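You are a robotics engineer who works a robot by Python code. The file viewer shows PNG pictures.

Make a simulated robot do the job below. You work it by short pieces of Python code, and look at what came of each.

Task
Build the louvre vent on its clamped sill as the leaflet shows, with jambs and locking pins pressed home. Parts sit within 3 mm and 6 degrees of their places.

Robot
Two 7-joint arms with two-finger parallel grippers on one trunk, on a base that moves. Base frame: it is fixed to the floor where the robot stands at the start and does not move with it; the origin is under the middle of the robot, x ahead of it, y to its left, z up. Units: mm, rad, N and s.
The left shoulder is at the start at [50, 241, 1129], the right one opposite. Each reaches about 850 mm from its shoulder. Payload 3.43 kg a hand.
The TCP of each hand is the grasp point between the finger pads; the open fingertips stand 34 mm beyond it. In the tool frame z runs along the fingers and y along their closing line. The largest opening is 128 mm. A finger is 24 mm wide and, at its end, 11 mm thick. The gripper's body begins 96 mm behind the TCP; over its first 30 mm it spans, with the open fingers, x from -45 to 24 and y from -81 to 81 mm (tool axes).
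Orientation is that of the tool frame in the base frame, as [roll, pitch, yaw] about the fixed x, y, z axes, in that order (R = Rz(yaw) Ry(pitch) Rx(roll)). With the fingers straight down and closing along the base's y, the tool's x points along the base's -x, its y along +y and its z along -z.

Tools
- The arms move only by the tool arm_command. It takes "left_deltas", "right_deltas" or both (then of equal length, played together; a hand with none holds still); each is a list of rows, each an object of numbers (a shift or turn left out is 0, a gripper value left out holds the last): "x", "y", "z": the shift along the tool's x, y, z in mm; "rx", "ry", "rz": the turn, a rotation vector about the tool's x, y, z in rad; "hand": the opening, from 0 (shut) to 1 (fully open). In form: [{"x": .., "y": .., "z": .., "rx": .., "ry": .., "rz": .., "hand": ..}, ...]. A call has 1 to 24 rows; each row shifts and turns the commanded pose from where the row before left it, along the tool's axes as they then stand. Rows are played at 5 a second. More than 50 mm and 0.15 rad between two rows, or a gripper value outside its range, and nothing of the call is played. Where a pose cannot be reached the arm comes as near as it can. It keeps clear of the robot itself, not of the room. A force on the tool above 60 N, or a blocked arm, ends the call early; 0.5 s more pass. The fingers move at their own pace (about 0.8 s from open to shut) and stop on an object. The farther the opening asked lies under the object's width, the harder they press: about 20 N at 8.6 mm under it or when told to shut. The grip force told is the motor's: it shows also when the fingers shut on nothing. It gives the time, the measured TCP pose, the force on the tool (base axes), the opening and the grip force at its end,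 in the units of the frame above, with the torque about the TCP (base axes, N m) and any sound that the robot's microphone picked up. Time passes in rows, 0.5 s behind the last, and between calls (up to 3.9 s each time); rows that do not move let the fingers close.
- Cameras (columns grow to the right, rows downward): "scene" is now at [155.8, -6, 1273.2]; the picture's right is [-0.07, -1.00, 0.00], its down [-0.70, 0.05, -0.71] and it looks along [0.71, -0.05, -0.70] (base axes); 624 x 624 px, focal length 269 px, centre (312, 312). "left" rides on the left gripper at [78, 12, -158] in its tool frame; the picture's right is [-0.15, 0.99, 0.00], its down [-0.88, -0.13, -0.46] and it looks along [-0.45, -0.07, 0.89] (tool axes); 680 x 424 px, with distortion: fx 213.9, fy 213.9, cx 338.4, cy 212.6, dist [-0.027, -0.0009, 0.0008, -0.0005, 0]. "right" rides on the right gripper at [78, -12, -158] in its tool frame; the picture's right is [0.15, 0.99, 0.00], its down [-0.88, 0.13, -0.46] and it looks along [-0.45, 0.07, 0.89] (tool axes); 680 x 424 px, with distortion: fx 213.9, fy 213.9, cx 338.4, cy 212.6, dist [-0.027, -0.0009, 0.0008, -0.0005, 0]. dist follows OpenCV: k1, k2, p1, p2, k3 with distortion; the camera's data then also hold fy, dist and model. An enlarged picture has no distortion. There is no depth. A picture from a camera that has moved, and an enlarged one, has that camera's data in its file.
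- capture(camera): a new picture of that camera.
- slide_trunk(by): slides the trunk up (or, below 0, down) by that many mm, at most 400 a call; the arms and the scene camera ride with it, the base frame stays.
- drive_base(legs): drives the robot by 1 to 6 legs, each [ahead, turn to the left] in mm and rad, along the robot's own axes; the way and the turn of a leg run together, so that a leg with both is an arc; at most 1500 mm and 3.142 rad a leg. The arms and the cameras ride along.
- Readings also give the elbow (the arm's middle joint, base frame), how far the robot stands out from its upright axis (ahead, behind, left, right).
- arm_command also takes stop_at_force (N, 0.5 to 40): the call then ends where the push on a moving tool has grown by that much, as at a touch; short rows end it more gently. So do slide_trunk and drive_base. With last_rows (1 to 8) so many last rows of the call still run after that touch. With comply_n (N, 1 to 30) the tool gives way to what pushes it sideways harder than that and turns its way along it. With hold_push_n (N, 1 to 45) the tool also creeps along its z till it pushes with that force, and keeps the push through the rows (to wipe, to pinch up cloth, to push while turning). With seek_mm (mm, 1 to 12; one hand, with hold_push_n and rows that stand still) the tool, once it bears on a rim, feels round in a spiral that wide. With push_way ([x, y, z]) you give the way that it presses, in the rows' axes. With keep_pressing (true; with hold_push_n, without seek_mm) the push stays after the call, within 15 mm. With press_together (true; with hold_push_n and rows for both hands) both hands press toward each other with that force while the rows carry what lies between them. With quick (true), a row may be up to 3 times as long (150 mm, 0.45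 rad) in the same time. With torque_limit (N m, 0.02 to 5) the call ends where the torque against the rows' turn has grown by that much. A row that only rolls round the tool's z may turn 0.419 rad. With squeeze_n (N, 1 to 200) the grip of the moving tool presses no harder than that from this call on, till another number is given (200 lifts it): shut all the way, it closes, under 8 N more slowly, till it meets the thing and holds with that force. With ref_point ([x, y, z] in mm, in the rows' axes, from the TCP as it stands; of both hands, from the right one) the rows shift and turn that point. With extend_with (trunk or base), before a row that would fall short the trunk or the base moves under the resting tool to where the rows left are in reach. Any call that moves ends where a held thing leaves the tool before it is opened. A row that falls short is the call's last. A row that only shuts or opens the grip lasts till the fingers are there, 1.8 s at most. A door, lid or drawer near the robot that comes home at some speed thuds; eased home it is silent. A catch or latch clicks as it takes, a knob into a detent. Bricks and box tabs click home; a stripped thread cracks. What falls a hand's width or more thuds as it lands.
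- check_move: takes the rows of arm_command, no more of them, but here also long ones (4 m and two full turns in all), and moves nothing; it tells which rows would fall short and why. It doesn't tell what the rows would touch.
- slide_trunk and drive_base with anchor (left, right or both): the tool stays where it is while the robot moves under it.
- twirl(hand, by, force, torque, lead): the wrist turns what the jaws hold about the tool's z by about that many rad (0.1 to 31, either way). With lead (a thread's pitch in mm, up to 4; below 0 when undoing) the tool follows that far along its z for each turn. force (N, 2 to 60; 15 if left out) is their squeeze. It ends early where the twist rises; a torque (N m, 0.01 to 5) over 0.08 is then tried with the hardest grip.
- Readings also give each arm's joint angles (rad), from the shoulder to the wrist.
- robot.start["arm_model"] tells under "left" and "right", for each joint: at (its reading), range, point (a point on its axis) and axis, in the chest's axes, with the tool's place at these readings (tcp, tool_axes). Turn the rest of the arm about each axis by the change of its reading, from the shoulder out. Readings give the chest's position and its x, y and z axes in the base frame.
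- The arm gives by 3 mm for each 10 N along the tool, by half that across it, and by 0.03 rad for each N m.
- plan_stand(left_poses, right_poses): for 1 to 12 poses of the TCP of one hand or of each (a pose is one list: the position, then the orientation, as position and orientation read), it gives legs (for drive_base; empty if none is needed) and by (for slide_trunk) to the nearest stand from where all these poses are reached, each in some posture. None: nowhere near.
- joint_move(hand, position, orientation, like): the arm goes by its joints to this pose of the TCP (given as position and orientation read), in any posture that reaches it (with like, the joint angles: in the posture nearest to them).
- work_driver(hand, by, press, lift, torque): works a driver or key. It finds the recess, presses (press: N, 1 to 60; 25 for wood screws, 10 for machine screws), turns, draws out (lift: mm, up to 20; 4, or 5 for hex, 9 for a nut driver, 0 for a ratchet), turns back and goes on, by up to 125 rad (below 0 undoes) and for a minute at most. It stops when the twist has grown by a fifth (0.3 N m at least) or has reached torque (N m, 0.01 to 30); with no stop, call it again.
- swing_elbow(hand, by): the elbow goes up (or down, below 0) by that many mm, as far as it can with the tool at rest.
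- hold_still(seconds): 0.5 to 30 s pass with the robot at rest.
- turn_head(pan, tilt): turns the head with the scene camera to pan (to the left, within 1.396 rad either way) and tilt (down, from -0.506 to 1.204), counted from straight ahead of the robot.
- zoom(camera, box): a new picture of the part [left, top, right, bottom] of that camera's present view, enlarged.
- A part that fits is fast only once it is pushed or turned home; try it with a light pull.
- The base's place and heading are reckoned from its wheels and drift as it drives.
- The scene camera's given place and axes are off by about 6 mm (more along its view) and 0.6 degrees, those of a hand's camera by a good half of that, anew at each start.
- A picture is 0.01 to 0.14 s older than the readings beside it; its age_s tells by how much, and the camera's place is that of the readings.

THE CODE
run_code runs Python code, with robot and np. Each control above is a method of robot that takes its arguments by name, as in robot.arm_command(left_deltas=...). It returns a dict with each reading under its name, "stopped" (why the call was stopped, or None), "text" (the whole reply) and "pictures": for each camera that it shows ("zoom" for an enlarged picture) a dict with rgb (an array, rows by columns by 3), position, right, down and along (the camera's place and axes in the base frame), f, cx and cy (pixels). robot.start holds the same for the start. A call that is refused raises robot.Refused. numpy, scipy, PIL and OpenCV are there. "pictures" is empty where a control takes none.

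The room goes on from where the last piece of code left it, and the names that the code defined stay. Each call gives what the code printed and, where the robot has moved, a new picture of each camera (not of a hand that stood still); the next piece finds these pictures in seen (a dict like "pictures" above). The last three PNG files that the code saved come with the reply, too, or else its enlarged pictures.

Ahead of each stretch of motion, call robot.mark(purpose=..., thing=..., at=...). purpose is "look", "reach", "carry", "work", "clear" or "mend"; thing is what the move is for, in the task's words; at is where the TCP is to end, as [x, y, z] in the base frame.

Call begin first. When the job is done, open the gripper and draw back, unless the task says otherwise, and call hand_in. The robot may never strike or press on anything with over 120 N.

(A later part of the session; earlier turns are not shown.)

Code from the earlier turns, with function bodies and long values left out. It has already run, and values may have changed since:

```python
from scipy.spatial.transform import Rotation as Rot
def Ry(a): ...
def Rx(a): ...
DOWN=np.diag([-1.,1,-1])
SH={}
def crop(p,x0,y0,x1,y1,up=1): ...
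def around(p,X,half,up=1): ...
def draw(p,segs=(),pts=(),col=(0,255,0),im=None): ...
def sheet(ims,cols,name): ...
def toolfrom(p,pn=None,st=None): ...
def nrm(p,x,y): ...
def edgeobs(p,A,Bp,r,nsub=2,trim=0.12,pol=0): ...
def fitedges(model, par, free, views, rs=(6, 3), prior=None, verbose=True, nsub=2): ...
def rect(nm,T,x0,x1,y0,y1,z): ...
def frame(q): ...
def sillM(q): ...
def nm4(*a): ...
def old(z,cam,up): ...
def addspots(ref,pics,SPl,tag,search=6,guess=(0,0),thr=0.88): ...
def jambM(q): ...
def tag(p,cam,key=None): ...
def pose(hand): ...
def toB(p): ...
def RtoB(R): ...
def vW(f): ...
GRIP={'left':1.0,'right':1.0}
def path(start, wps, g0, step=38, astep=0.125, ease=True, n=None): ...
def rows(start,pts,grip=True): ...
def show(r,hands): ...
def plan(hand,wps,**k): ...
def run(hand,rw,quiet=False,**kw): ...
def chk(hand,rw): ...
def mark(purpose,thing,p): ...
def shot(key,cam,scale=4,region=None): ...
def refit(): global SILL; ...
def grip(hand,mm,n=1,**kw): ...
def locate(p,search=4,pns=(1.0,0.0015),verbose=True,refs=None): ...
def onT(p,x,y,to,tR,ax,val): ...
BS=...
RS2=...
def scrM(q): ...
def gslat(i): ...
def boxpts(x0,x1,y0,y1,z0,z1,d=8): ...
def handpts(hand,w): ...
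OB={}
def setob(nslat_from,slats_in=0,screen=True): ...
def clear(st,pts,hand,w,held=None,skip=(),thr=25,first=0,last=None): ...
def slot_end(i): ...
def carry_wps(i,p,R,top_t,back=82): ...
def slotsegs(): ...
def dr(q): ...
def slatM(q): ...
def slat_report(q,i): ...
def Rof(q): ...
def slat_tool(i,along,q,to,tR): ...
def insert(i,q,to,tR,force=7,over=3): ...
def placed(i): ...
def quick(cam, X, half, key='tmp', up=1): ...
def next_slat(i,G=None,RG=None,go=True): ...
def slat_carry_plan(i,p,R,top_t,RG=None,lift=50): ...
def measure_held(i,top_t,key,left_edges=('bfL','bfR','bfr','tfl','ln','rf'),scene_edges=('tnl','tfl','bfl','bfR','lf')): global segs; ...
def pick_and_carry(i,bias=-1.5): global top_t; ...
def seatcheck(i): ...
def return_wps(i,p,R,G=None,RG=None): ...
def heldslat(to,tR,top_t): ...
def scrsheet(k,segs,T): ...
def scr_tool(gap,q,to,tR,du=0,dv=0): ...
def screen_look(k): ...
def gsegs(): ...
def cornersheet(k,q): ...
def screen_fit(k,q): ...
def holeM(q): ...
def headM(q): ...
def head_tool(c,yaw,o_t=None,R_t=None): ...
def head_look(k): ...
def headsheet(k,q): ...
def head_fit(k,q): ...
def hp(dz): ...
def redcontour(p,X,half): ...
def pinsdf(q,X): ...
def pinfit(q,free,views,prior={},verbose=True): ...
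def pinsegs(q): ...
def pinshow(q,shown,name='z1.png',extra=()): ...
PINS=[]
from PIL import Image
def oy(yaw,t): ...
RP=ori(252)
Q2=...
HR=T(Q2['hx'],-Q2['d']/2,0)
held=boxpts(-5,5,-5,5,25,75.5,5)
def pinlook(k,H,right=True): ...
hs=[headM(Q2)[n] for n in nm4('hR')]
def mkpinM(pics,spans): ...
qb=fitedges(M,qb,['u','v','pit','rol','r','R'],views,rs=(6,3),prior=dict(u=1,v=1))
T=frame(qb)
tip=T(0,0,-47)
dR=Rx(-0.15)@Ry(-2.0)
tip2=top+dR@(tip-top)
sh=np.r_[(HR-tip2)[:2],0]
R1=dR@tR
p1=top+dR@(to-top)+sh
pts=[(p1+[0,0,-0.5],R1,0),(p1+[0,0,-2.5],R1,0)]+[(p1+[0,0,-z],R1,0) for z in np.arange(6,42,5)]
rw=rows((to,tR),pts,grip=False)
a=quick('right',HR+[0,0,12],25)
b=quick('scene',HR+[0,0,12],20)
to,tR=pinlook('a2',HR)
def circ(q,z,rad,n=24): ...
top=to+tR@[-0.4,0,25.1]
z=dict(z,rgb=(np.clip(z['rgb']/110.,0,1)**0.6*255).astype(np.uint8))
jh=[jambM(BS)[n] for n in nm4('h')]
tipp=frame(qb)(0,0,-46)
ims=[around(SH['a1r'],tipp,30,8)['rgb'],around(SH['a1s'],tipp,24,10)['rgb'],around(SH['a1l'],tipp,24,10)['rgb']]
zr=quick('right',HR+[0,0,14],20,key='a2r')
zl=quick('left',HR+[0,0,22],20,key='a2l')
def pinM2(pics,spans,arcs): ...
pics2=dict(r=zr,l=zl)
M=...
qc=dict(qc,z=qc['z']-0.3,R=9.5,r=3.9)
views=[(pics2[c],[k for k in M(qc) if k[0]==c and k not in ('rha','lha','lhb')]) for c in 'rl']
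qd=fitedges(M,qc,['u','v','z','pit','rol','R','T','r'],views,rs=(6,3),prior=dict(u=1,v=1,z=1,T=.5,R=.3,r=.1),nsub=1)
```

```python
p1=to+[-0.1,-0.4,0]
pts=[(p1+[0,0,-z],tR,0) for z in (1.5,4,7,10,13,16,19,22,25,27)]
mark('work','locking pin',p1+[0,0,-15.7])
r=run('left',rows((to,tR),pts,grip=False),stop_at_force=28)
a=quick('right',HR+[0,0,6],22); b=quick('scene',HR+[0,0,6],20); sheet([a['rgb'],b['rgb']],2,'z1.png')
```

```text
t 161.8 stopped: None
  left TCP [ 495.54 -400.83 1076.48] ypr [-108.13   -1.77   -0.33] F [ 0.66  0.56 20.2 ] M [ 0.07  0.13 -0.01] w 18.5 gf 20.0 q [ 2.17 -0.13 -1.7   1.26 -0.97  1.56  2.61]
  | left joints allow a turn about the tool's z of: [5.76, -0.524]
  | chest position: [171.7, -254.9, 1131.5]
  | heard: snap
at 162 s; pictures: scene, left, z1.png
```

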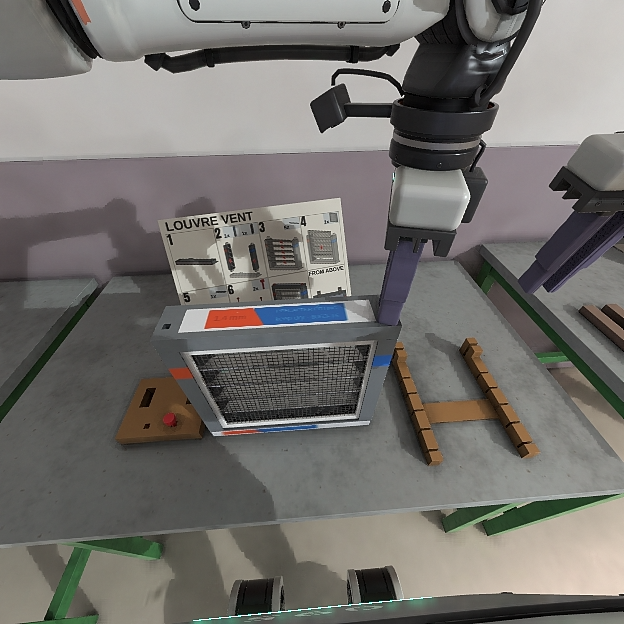

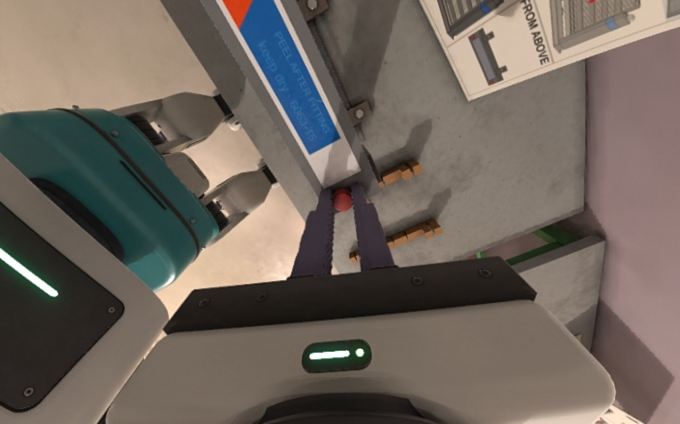

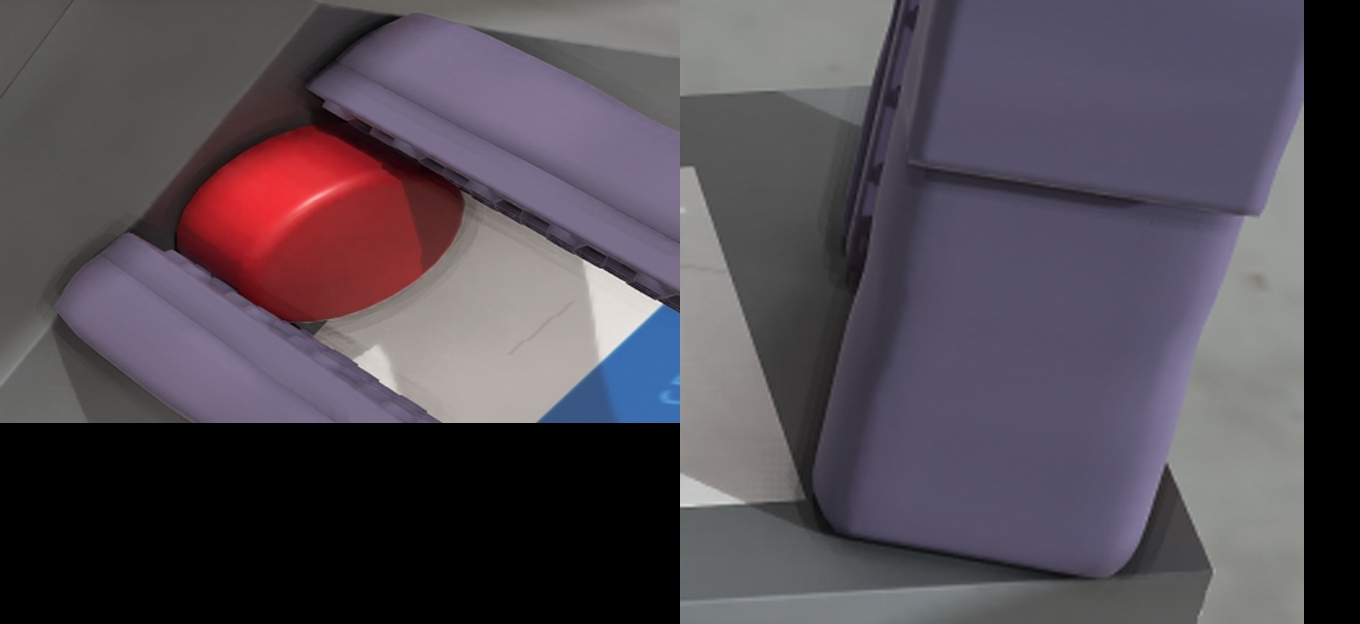

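```python
st=pose('left'); z0=st[0][2]
pts=[(st[0]+[0,0,z],st[1],0) for z in (5,10,13)]
mark('work','locking pin',st[0])
r=run('left',rows(st,pts,grip=False))
to,tR=pinlook('a3',HR); print(to,Rot.from_matrix(tR@DOWN).as_euler('zyx',degrees=True))
zr=quick('right',HR+[0,0,6],20,key='a3r'); zl=quick('left',HR+[0,0,6],20,key='a3l'); pics2=dict(r=zr,l=zl)
M=pinM2(pics2,dict(r=[('h','R',(-9,-1.5))]),dict(r=[('t',-.2,-.2,(50,75,100,125)),('b',.2,-.2,(235,260,285,310))],l=[('t',-.2,-.2,(215,235,255,275,295)),('b',.2,-.2,(30,55,80,105))]))
qc=dict(qd,z=1053,u=497.9,v=-401.1,pit=0,rol=0)
views=[(pics2[c],[k for k in M(qc) if k[0]==c and k not in ('rha','lha','lhb')]) for c in 'rl']
qe=fitedges(M,qc,['u','v','z'],views,rs=(8,3),prior=dict(u=1,v=1,z=2),nsub=1)
sheet([draw(pics2[c],hs,col=(255,0,255),im=draw(pics2[c],[M(qe)[k] for k in ks])) for c,(p,ks) in zip('rl',views)],2,'z2.png')
```

```text
t 162.6 stopped: None
  left TCP [ 496.18 -401.47 1078.01] ypr [-108.31   -1.54   -0.09] F [ 0.24  0.15 -5.4 ] M [-0.04  0.01  0.02] w 18.5 gf 20.5 q [ 2.17 -0.13 -1.7   1.26 -0.97  1.57  2.61]
  | left joints allow a turn about the tool's z of: [5.76, -0.524]
  | chest position: [174.0, -254.5, 1129.4]
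a3s 40 spots, pn [-0.14  0.05  0.11] [ 0.15 -0.09  0.09] med res 0.05
a3l 17 spots, pn [ 0.4   0.72 -0.09] [ 0.45 -0.88  1.64] med res 0.08
a3r 52 spots, pn [-0.6  -0.76  1.28] [-0.81  0.49  1.08] med res 0.08
[ 497.01 -400.89 1077.87] [-108.22   -1.59   -0.08]
Traceback (most recent call last):
  File "code122", line 9, in <module>
    views=[(pics2[c],[k for k in M(qc) if k[0]==c and k not in ('rha','lha','lhb')]) for c in 'rl']
                                 ~^^^^
  File "code120", line 8, in M
    out=M0(q); T=frame(q)
  File "code117", line 6, in M
    for nm,rad,(z0,z1) in spans[c]:
                          ~~~~~^^^
KeyError: 'l'
at 163 s; pictures: scene, 976_zoom.png, 978_zoom.png, 980_zoom.png
```

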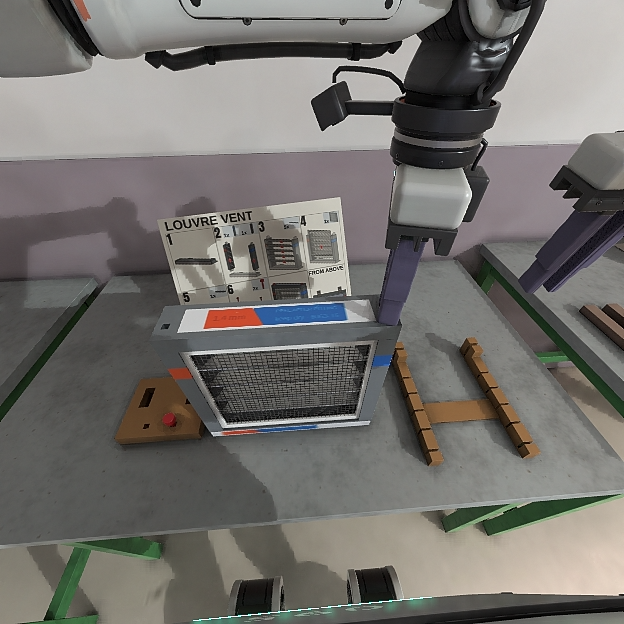

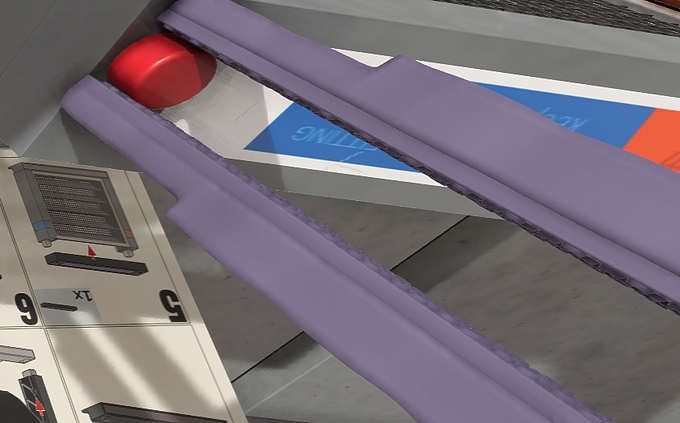

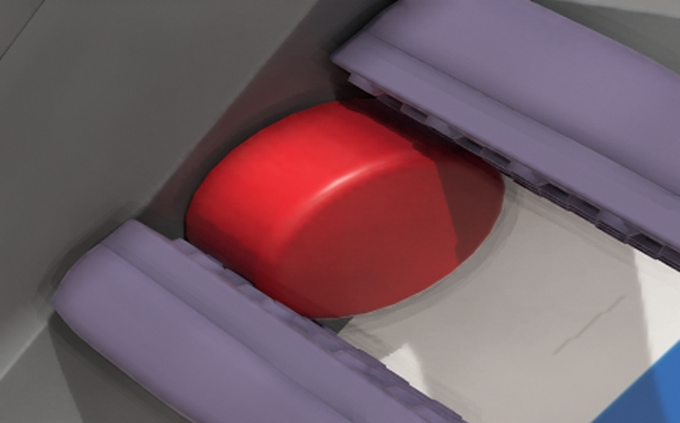

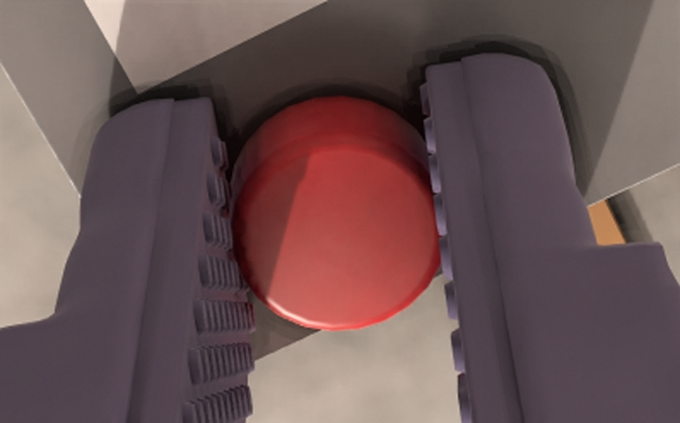

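```python
M=pinM2(pics2,dict(r=[('h','R',(-9,-1.5))],l=[]),dict(r=[('t',-.2,-.2,(50,75,100,125)),('b',.2,-.2,(235,260,285,310))],l=[('t',-.2,-.2,(215,235,255,275,295)),('b',.2,-.2,(30,55,80,105))]))
views=[(pics2[c],[k for k in M(qc) if k[0]==c and k not in ('rha','lha','lhb')]) for c in 'rl']
qe=fitedges(M,qc,['u','v','z'],views,rs=(8,3),prior=dict(u=1,v=1,z=2),nsub=1)
s=shot('a3S','scene',2)
# plane of the red jamb's outer face relative to the second pin, shifted to the present hand
dv=-114-PINS[0]['v']; segs=[]
for d in (0,):
    for u in (476,541):
        segs.append(((u+2,to[1]+dv,to[2]-50),(u+2,to[1]+dv,to[2]+1043-836)))
    for z in (-50,50,100,150,1043-836): segs.append(((478,to[1]+dv,to[2]+z),(543,to[1]+dv,to[2]+z)))
z=crop(s,560,0,1200,720,1.6); Image.fromarray(draw(z,segs)).save('z1.png')
OB['pinR']=(488,508,-411,-391,1043,1054); OB.pop('pins',None)
pin=PINS[0]; HOV=np.array([pin['u'],pin['v'],pin['z']+33.8+17])
st=(to,tR)
wps=[(to+[0,0,38],None,36,20),((496,-32,1118),RP,36,85),(HOV+[0,4,70],RP,36,30),(HOV,RP,36)]
pts=path(st,wps,36/128,step=42); rw=rows(st,pts,grip=False)
for a in pts: print(a[0].round(1),end=' ')
print(); clear(st,pts,'left',36,thr=45,first=1); chk('left',rw)
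```

```text
u 497.94±0.14, v -400.85±0.08, z 1053.13±0.10 | n 18 med 0.07
   out: [('a3r', 'rhb', 0.5)]
[ 497.  -400.9 1091.8] [ 497.  -386.2 1115.5] [ 496.9 -344.6 1116.2] [ 496.7 -302.9 1116.4] [ 496.6 -261.2 1116.7] [ 496.5 -219.5 1116.9] [ 496.4 -177.8 1117.2] [ 496.3 -136.2 1117.4] [ 496.2  -94.6 1115.9] [ 496.   -57.  1099.3] [ 495.7  -37.8 1063.1] [ 495.5  -36.4 1021.6] [495.2 -38.2 980. ] [495.  -40.2 938.3] [495.  -42.4 896.7] [495.  -43.9 871.1] [495.  -44.4 861.5] 
clear: {'fing/block': (41.5, 16), 'fing/head': (20.1, 1), 'fing/pinR': (11.1, 1), 'body/vent': (6.8, 16), 'body/head': (9.2, 16), 'wrist/vent': (12.9, 16), 'wrist/head': (12.9, 16)}
17 rows: every row is in reach
at 163 s; pictures: scene, z1.png
```

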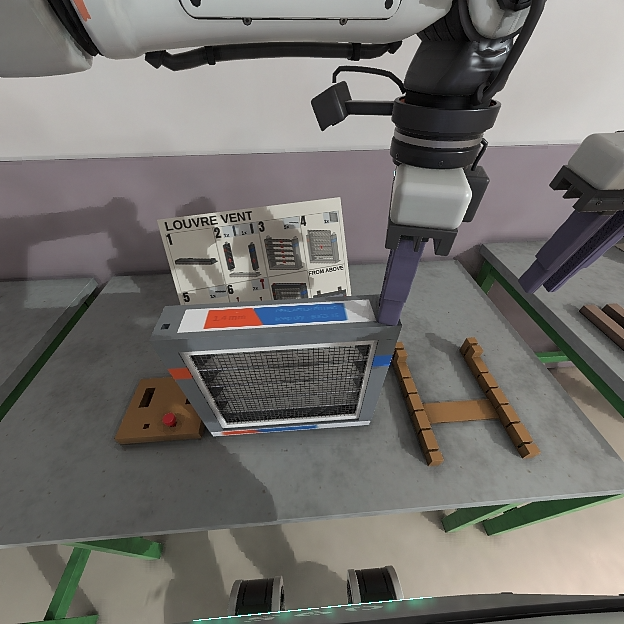

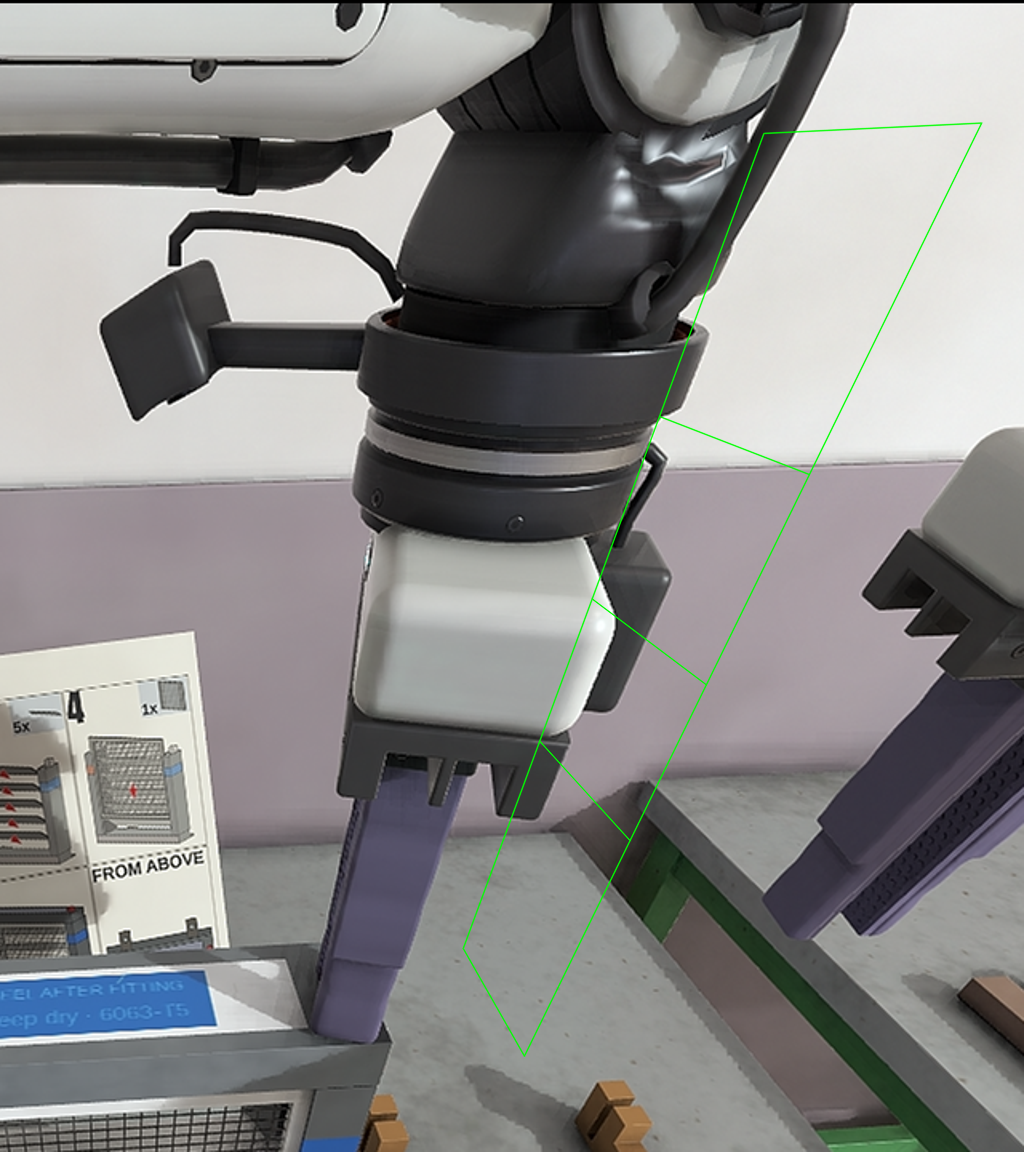

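```python
def toolbox(to,tR,b):
    x0,x1,y0,y1,z0,z1=b; S=[]; f=lambda *a: to+tR@np.array(a,float)
    for y in (y0,y1):
        for z in (z0,z1): S.append((f(x0,y,z),f(x1,y,z)))
    for x in (x0,x1):
        for z in (z0,z1): S.append((f(x,y0,z),f(x,y1,z)))
        for y in (y0,y1): S.append((f(x,y,z0),f(x,y,z1)))
    return S
T1=toolfrom(SH['p1L']); T3=(to,tR); Ta=toolfrom(SH['a1l'])
ims=[]
for p,(a,b),h,up in ((SH['p1S'],T1,260,1.5),(SH['a3S'],T3,200,1.95)):
    z=around(p,a+b@[-10,0,-140],h,up); ims.append(draw(z,toolbox(a,b,(-60,-45,-15,15,-150,-110)),col=(255,0,255),im=draw(z,toolbox(a,b,(-45,24,-65,65,-150,-96)))))
sheet(ims,2,'z1.png')
```

```text
at 163 s; pictures: z1.png
```

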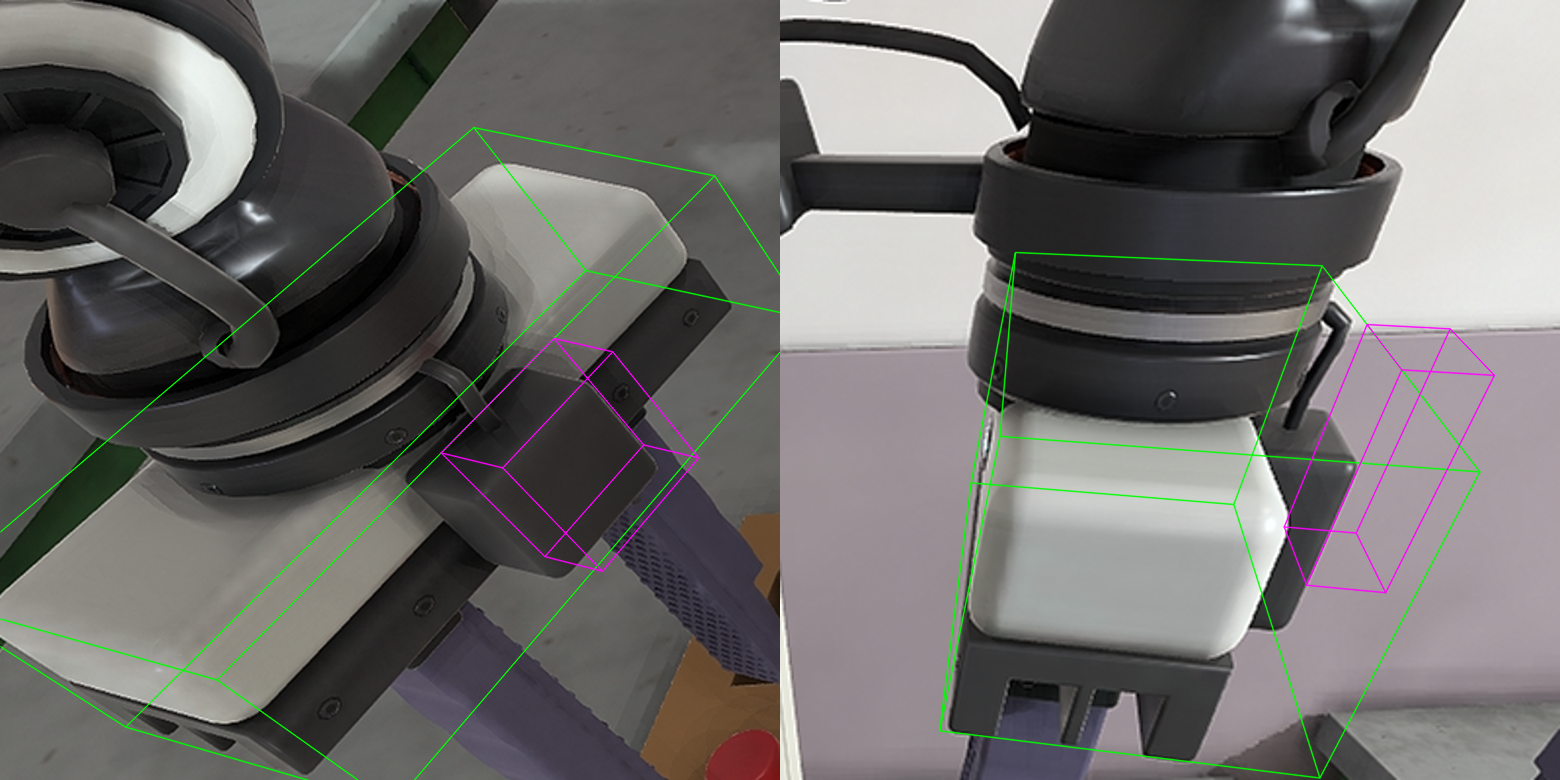

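```python
mark('clear','locking pin',to+[0,0,38])
r=grip('left',36)
p,R=pose('left'); p=p+(to-np.array([496.18,-401.47,1078.01]))
st=(p,tR)
wps=[(p+[0,0,42],None,36,20),((496,-32,1120),RP,36,85),(HOV+[0,4,70],RP,36,30),(HOV,RP,36)]
rw=rows(st,path(st,wps,36/128,step=42),grip=False)
if abs(r['left_gripper_width']-36)<3:
    mark('reach','locking pin',HOV)
    r=run('left',rw,)
    shot('p0L','left',4,(130,0,600,280)); shot('p0S','scene',4,(0,240,460,500)); locate(SH['p0L']); locate(SH['p0S'])
    to,tR=toolfrom(SH['p0L']); print('tool',to,Rot.from_matrix(tR@DOWN).as_euler('zyx',degrees=True))
    q0,sh=pinfit(PINS[0],['u','v','z'],[(SH['p0L'],75),(SH['p0S'],50)])
    pinshow(q0,sh,'z1.png',extra=[(to+tR@[0,0,0],to+tR@[0,0,80])])
    print('pin top in tool',tR.T@(np.array([q0['u'],q0['v'],q0['z']])-to))
    Image.fromarray(around(SH['p0S'],to+[0,0,120],380)['rgb']).save('z2.png')
```

```text
t 163.8 stopped: None
  left TCP [ 496.29 -401.56 1078.22] ypr [-108.28   -1.56   -0.12] F [ 0.36 -0.19 -0.1 ] M [ 0.01 -0.02  0.02] w 36.3 gf 0.1 q [ 2.17 -0.13 -1.7   1.25 -0.97  1.57  2.61]
  | left joints allow a turn about the tool's z of: [5.76, -0.524]
  | chest position: [173.7, -254.4, 1129.8]
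t 167.7 stopped: None
  left TCP [493.22 -45.62 864.32] ypr [-107.98   -0.08    0.11] F [0.78 0.22 0.8 ] M [0.01 0.04 0.05] w 36.3 gf 0.0 q [ 1.82  1.   -1.97  2.1  -1.56  1.34  2.33]
  | left joints allow a turn about the tool's z of: [5.236, -0.698]
  | chest position: [173.4, -254.3, 1132.5]
p0L 10 spots, pn [2.26 1.2  0.1 ] [ 1.   -0.51  1.  ] med res 0.05
p0S 65 spots, pn [-0.13  0.16  0.21] [0.01 0.02 0.13] med res 0.05
tool [495.89 -44.91 864.34] [-107.92   -0.12    0.16]
{'u': 495.02, 'v': -44.17, 'z': 810.44} n 211 med 0.18 inl 0.74
pin top in tool [ 0.25 -1.12 53.89]
at 168 s; pictures: scene, left, z1.png, z2.png
```

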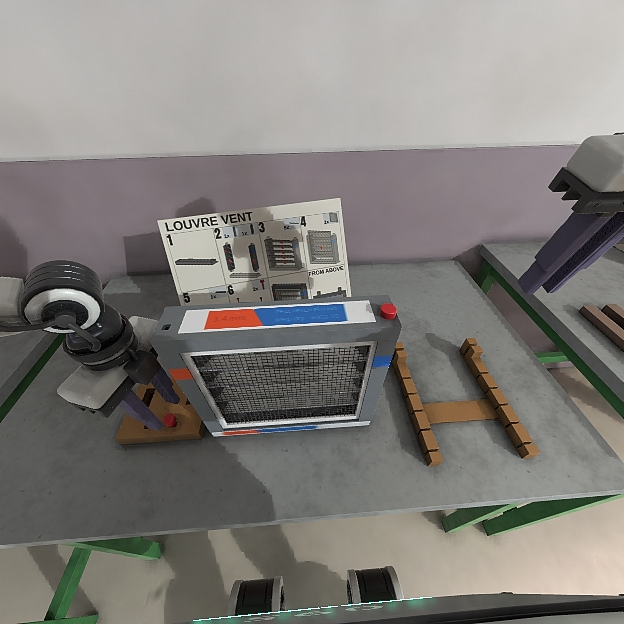

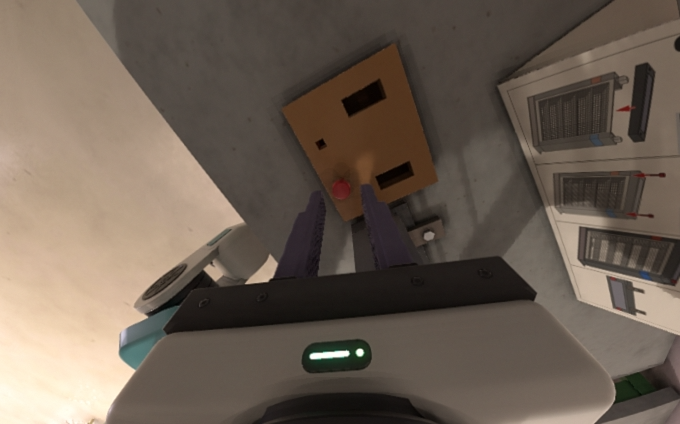

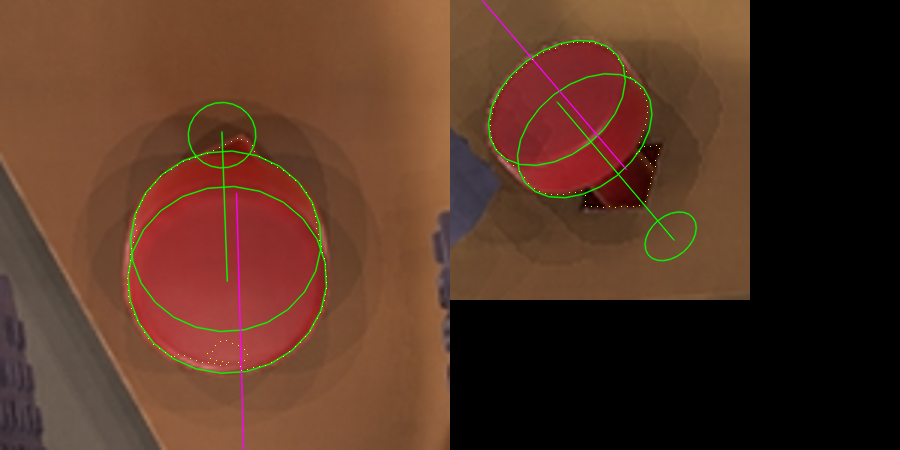

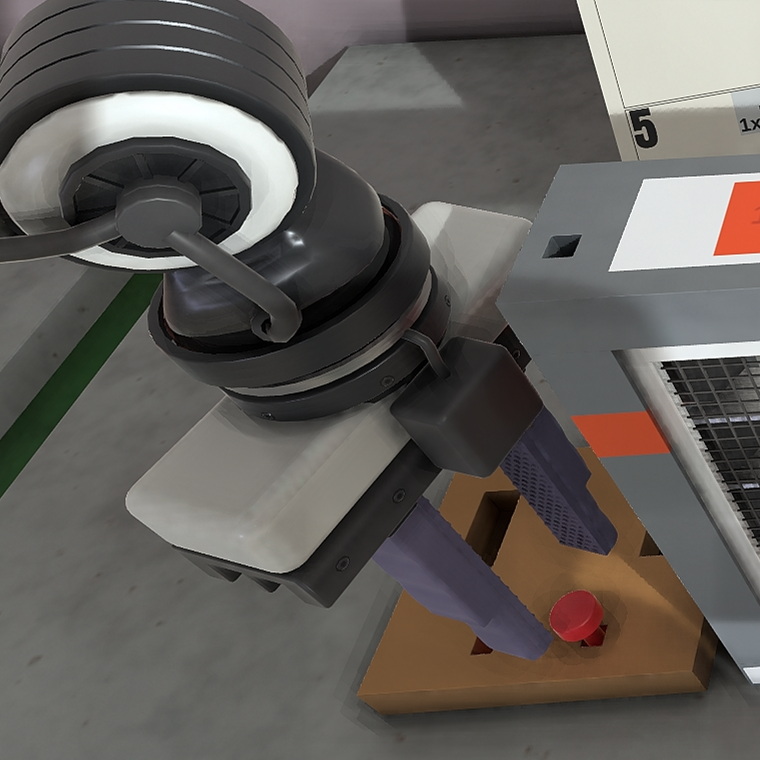

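```python
G=np.array([q0['u']-0.2,q0['v']-0.1,810.6+25.0])
st=(to,tR); rw=rows(st,path(st,[(G,RP)],GRIP['left'],step=14,n=3),grip=False)
mark('reach','locking pin',G)
r=run('left',rw+[{'hand':0.0}])
shot('p0G','left',4,(130,0,600,280)); locate(SH['p0G']); to,tR=toolfrom(SH['p0G']); print(to,Rot.from_matrix(tR@DOWN).as_euler('zyx',degrees=True))
a=quick('left',G-[0,0,30],30); b=quick('scene',G-[0,0,30],20); sheet([a['rgb'],b['rgb']],2,'z1.png')
shot('h4s','scene',4,(110,240,460,470)); locate(SH['h4s'])
Q3=fitedges(headM,Q2,['u','v','z','yaw','rol'],[(SH['h4s'],nm4('hL')+['labl','labr','labnL','labnR','labfR','labfL','tfR','bnR'])],rs=(3,1.5),prior=dict(yaw=.3,pit=1,rol=.3,z=.2))
T=frame(Q3); HL=T(Q3['hx'],Q3['d']/2,0); print(HL)
HOV=HL+[0,0,75+7]
st=(G,tR); wps=[(G+[0,0,70],RP,None,25),((496,-38,1156),RP,None,55),(HOV+[0,0,24],RP,None,30),(HOV,RP)]
pts=path(st,wps,0,step=42); rw=rows(st,pts,grip=False)
for a in pts: print(a[0].round(1),end=' ')
print(); clear(st,pts,'left',19,held=held,thr=40,first=1); chk('left',rw)
```

```text
t 169.4 stopped: None
  left TCP [492.3  -44.36 835.49] ypr [-108.01   -0.2     0.07] F [-0.41 -0.41 -0.2 ] M [-0.03 -0.02  0.04] w 18.4 gf 19.9 q [ 1.79  0.99 -2.04  2.09 -1.61  1.27  2.34]
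  | left joints allow a turn about the tool's z of: [5.236, -0.524]
  | chest position: [174.4, -255.1, 1129.2]
p0G 9 spots, pn [1.65 0.43 0.73] [ 0.86 -0.23  1.46] med res 0.07
[494.17 -44.27 836.14] [-107.92   -0.22    0.12]
h4s 35 spots, pn [-0.07  0.14  0.17] [ 0.13  0.08 -0.01] med res 0.06
u 505.90±0.19, v -264.12±0.23, z 1042.52±0.17, yaw 0.13±0.19, rol 0.03±0.19 | n 24 med 0.07
   out: [('h4s', 'tfR', 0.5)]
[ 497.63 -126.87 1042.58]
[494.8 -44.3 849.2] [494.8 -44.3 879.7] [494.9 -43.9 920.4] [495.1 -42.9 961.1] [ 495.3  -41.9 1001.8] [ 495.5  -40.8 1042.4] [ 495.7  -39.8 1083.1] [ 495.9  -41.3 1123.7] [ 496.5  -67.4 1151.6] [ 497.3 -107.8 1149.3] [ 497.6 -126.  1133.9] [ 497.6 -126.9 1124.6] 
clear: {'fing/block': (36.7, 1), 'body/vent': (6.6, 1), 'body/head': (8.8, 1), 'wrist/vent': (12.8, 1), 'wrist/head': (12.8, 1), 'held/table': (20.8, 1), 'held/block': (-4.7, 1), 'held/vent': (31.1, 11), 'held/head': (6.1, 11)}
12 rows: every row is in reach
at 169 s; pictures: scene, left, z1.png
```

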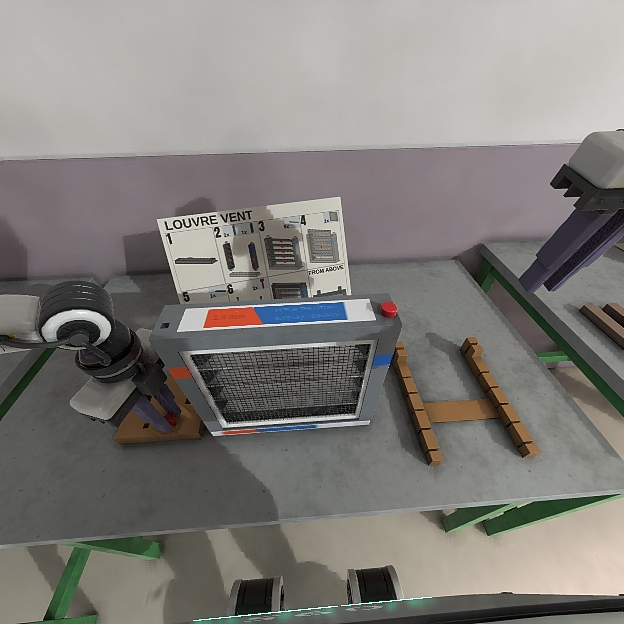

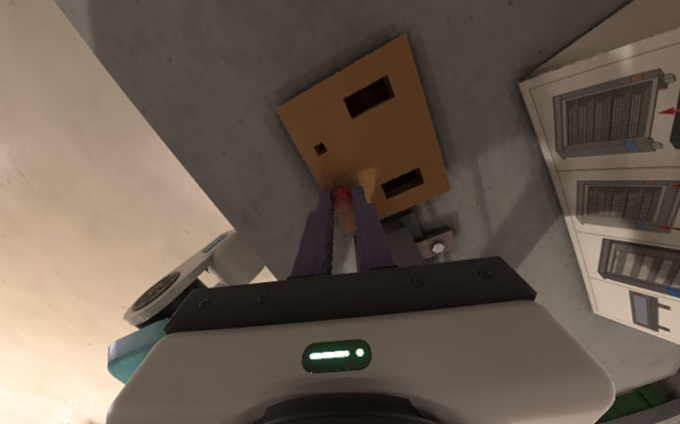

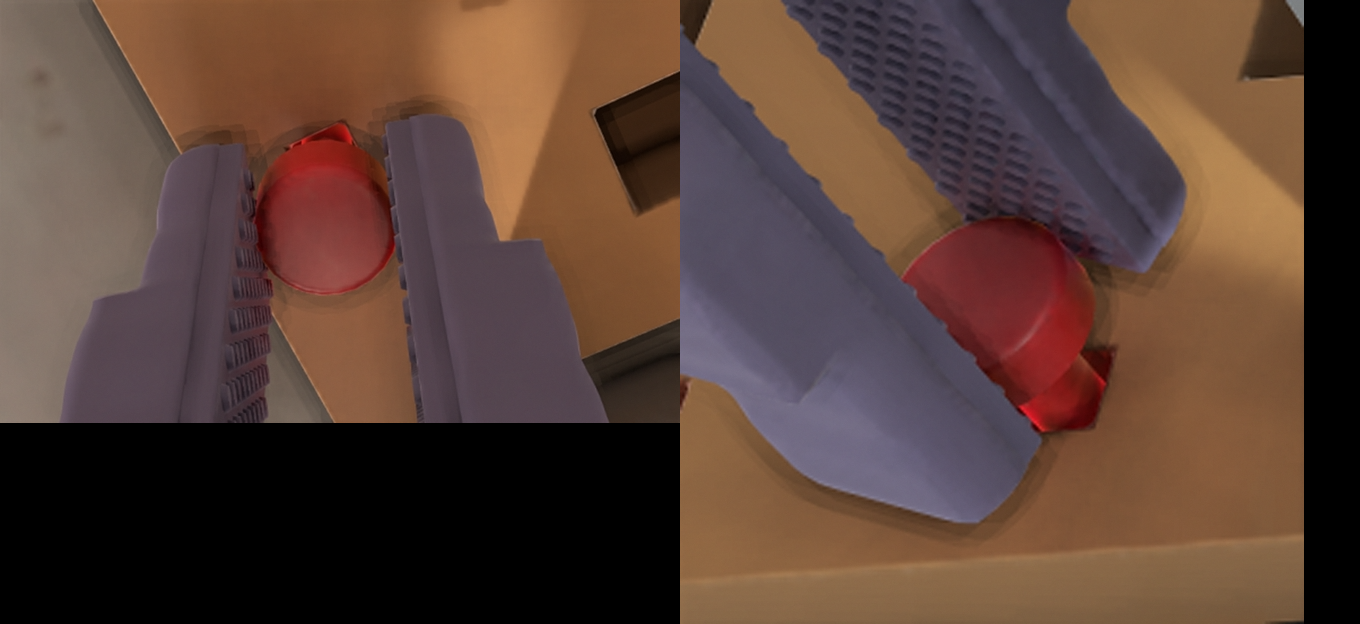

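```python
HOV=HL+[0,0,75+9]
st=(G,tR); wps=[(G+[0,0,70],RP,None,25),((496,-38,1156),RP,None,55),(HOV+[0,0,22],RP,None,30),(HOV,RP)]
rw=rows(st,path(st,wps,0,step=40),grip=False)
mark('carry','locking pin',HOV)
r=run('left',rw)
to,tR=pinlook('b1',HL); print(to,Rot.from_matrix(tR@DOWN).as_euler('zyx',degrees=True))
top=to+tR@[0,0,25.3]
qa=dict(qd,u=top[0],v=top[1],z=top[2],pit=0,rol=0,L=50)
hs=[headM(Q3)[n] for n in nm4('hL')]
ims=[]
for c,h in (('s',70),('l',70),('r',60)):
    z=around(SH['b1'+c],HL+[0,0,22],h,300/h); ims.append(draw(z,hs,col=(255,0,255),im=draw(z,pinsegs(qa))))
sheet(ims,3,'z1.png')
```

```text
t 172.5 stopped: None
  left TCP [ 495.2  -126.32 1125.04] ypr [-107.9     0.25   -0.39] F [ 0.12  0.48 -0.6 ] M [-0.02  0.01 -0.01] w 18.4 gf 20.3 q [ 2.27  0.68 -1.7   1.77 -0.97  1.77  2.37]
  | left joints allow a turn about the tool's z of: [5.411, -0.698]
  | chest position: [172.6, -254.4, 1130.2]
b1s 37 spots, pn [-0.05  0.16  0.17] [0.11 0.05 0.27] med res 0.06
b1l 23 spots, pn [1.78 0.49 1.52] [ 0.2  -2.22  0.03] med res 0.06
b1r 52 spots, pn [-0.53 -0.73  1.23] [-0.64  0.58  1.1 ] med res 0.09
[ 497.39 -126.34 1126.5 ] [-107.9     0.13   -0.41]
at 172 s; pictures: scene, left, z1.png
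```

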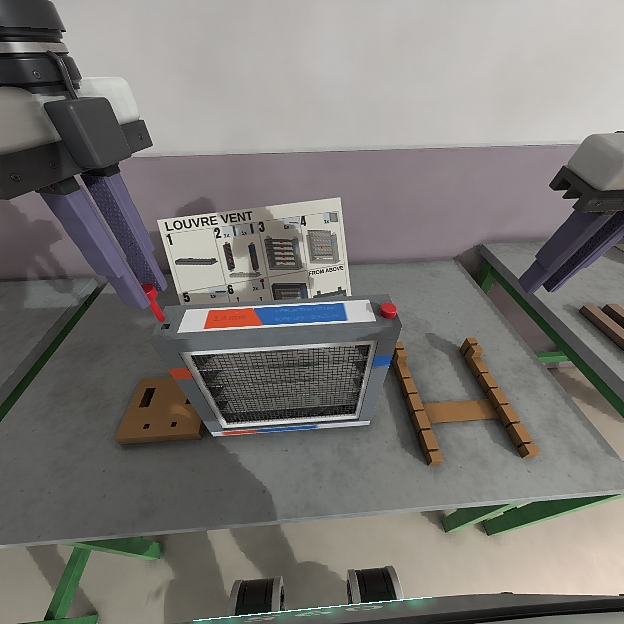

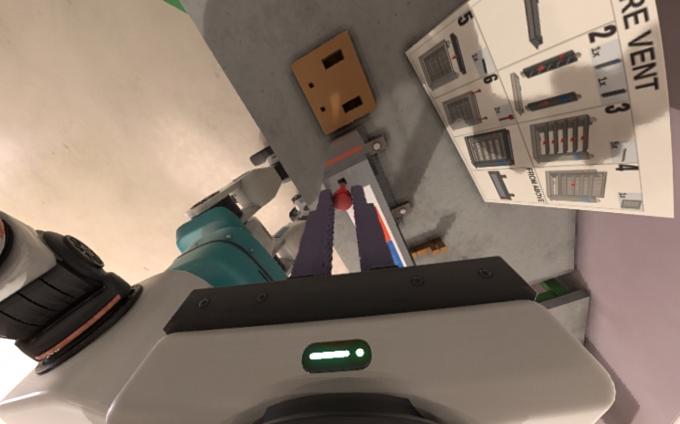

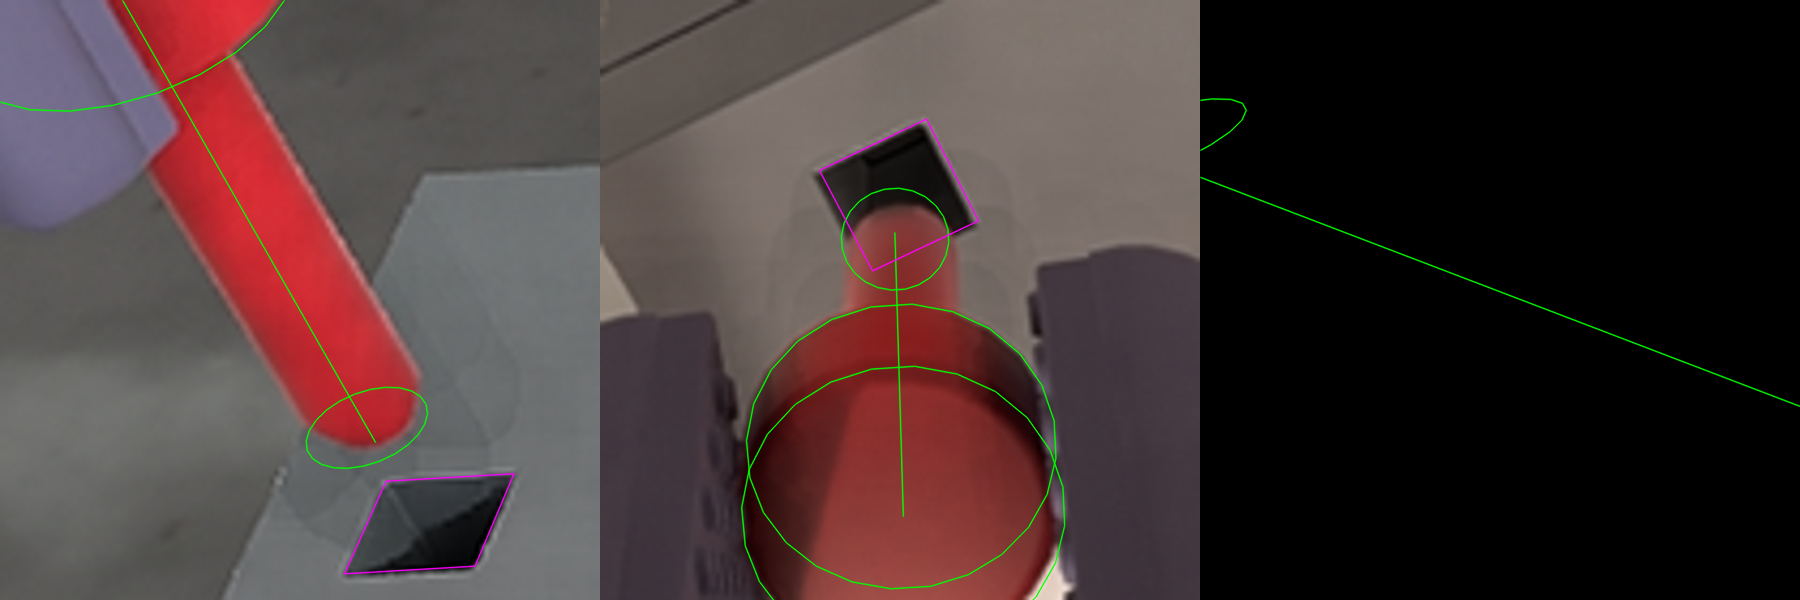

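```python
pics={c:SH['b1'+c] for c in 'sl'}
spans=dict(s=[('1','r',(-44,-33)),('2','r',(-33,-23))],l=[('1','r',(-45,-37))])
M=pinM2(pics,spans,dict(l=[('t',-.2,-.2,(215,235,255,275,295)),('b',.2,-.2,(30,55,80,105))]))
qb=dict(qa,r=3.9,R=9.7,T=10)
views=[(pics[c],[k for k in M(qb) if k[0]==c]) for c in 'sl']
qb=fitedges(M,qb,['u','v','pit','rol'],views,rs=(5,3),prior=dict(u=1,v=1),nsub=1)
ims=[]
for c,h in (('s',90),('l',90)):
    z=around(SH['b1'+c],HL+[0,0,28],h,350/h); ims.append(draw(z,hs,col=(255,0,255),im=draw(z,[v for k,v in M(qb).items() if k[0]==c])))
sheet(ims,2,'z1.png'); print(frame(qb)(0,0,-47),HL)
# the hole as the hand camera sees it
hl=fitedges(headM,Q3,['u','v'],[(SH['b1l'],nm4('hL'))],rs=(3,1.5),nsub=1); print(frame(hl)(Q3['hx'],Q3['d']/2,0))
```

```text
u 497.76±0.20, v -126.11±0.16, pit 0.46±0.52, rol -1.62±0.58 | n 15 med 0.10
   out: []
[ 497.39 -127.44 1054.22] [ 497.63 -126.87 1042.58]
u 505.41±0.17, v -264.25±0.21 | n 3 med 0.10
   out: []
[ 497.13 -127.01 1042.58]
at 172 s; pictures: z1.png
```

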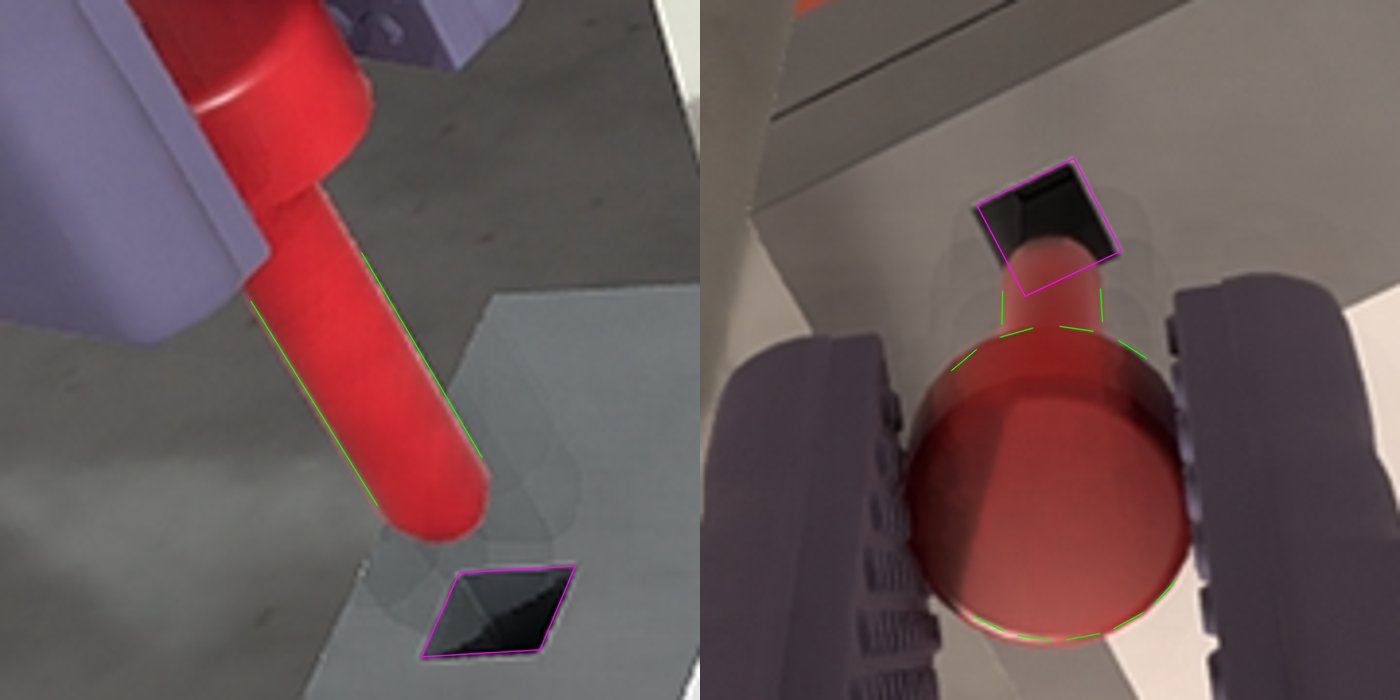

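```python
T=frame(qb); top=T(0,0,0); tip=T(0,0,-47); HT=np.array([497.45,-126.85,0])
dR=Rx(1.2)@Ry(-0.3); tip2=top+dR@(tip-top); sh=np.r_[(HT-tip2)[:2],0]
R1=dR@tR; p1=top+dR@(to-top)+sh; print(p1,to,top+sh)
pts=[(p1+[0,0,-z],R1,0) for z in (1,4,9,14,19,24,28)]
mark('carry','locking pin',p1+[0,0,-28])
r=run('left',rows((to,tR),pts,grip=False),stop_at_force=6)
if r['stopped'] is None and abs(r['left_force'][2])<4:
    pts2=[(p1+[0,0,-z],R1,0) for z in (31,34,37,40,43,46,49,52,55,58,60)]
    mark('work','locking pin',p1+[0,0,-48.5])
    r=run('left',rows(pts[-1][:2],pts2,grip=False),stop_at_force=28)
a=quick('left',HL+[0,0,6],22); b=quick('scene',HL+[0,0,6],20); sheet([a['rgb'],b['rgb']],2,'z1.png')
```

```text
[ 497.07 -127.26 1126.49] [ 497.39 -126.34 1126.5 ] [ 497.58 -126.5  1101.2 ]
t 174.3 stopped: None
  left TCP [ 496.32 -126.14 1099.19] ypr [-107.9    -0.43    1.21] F [-0.73 -0.02  3.1 ] M [ 0.06  0.04 -0.04] w 18.4 gf 19.8 q [ 2.24  0.69 -1.72  1.83 -1.02  1.72  2.4 ]
  | left joints allow a turn about the tool's z of: [5.411, -1.047]
  | chest position: [172.5, -254.4, 1130.2]
t 176.7 stopped: None
  left TCP [ 495.47 -127.4  1078.07] ypr [-107.98   -0.29    0.7 ] F [ 0.97  1.4  24.6 ] M [-0.03  0.21 -0.02] w 18.4 gf 19.8 q [ 2.2   0.71 -1.74  1.88 -1.06  1.68  2.41]
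  | left joints allow a turn about the tool's z of: [5.585, -1.047]
  | chest position: [171.2, -257.3, 1131.1]
  | heard: snap
at 177 s; pictures: scene, left, z1.png
```

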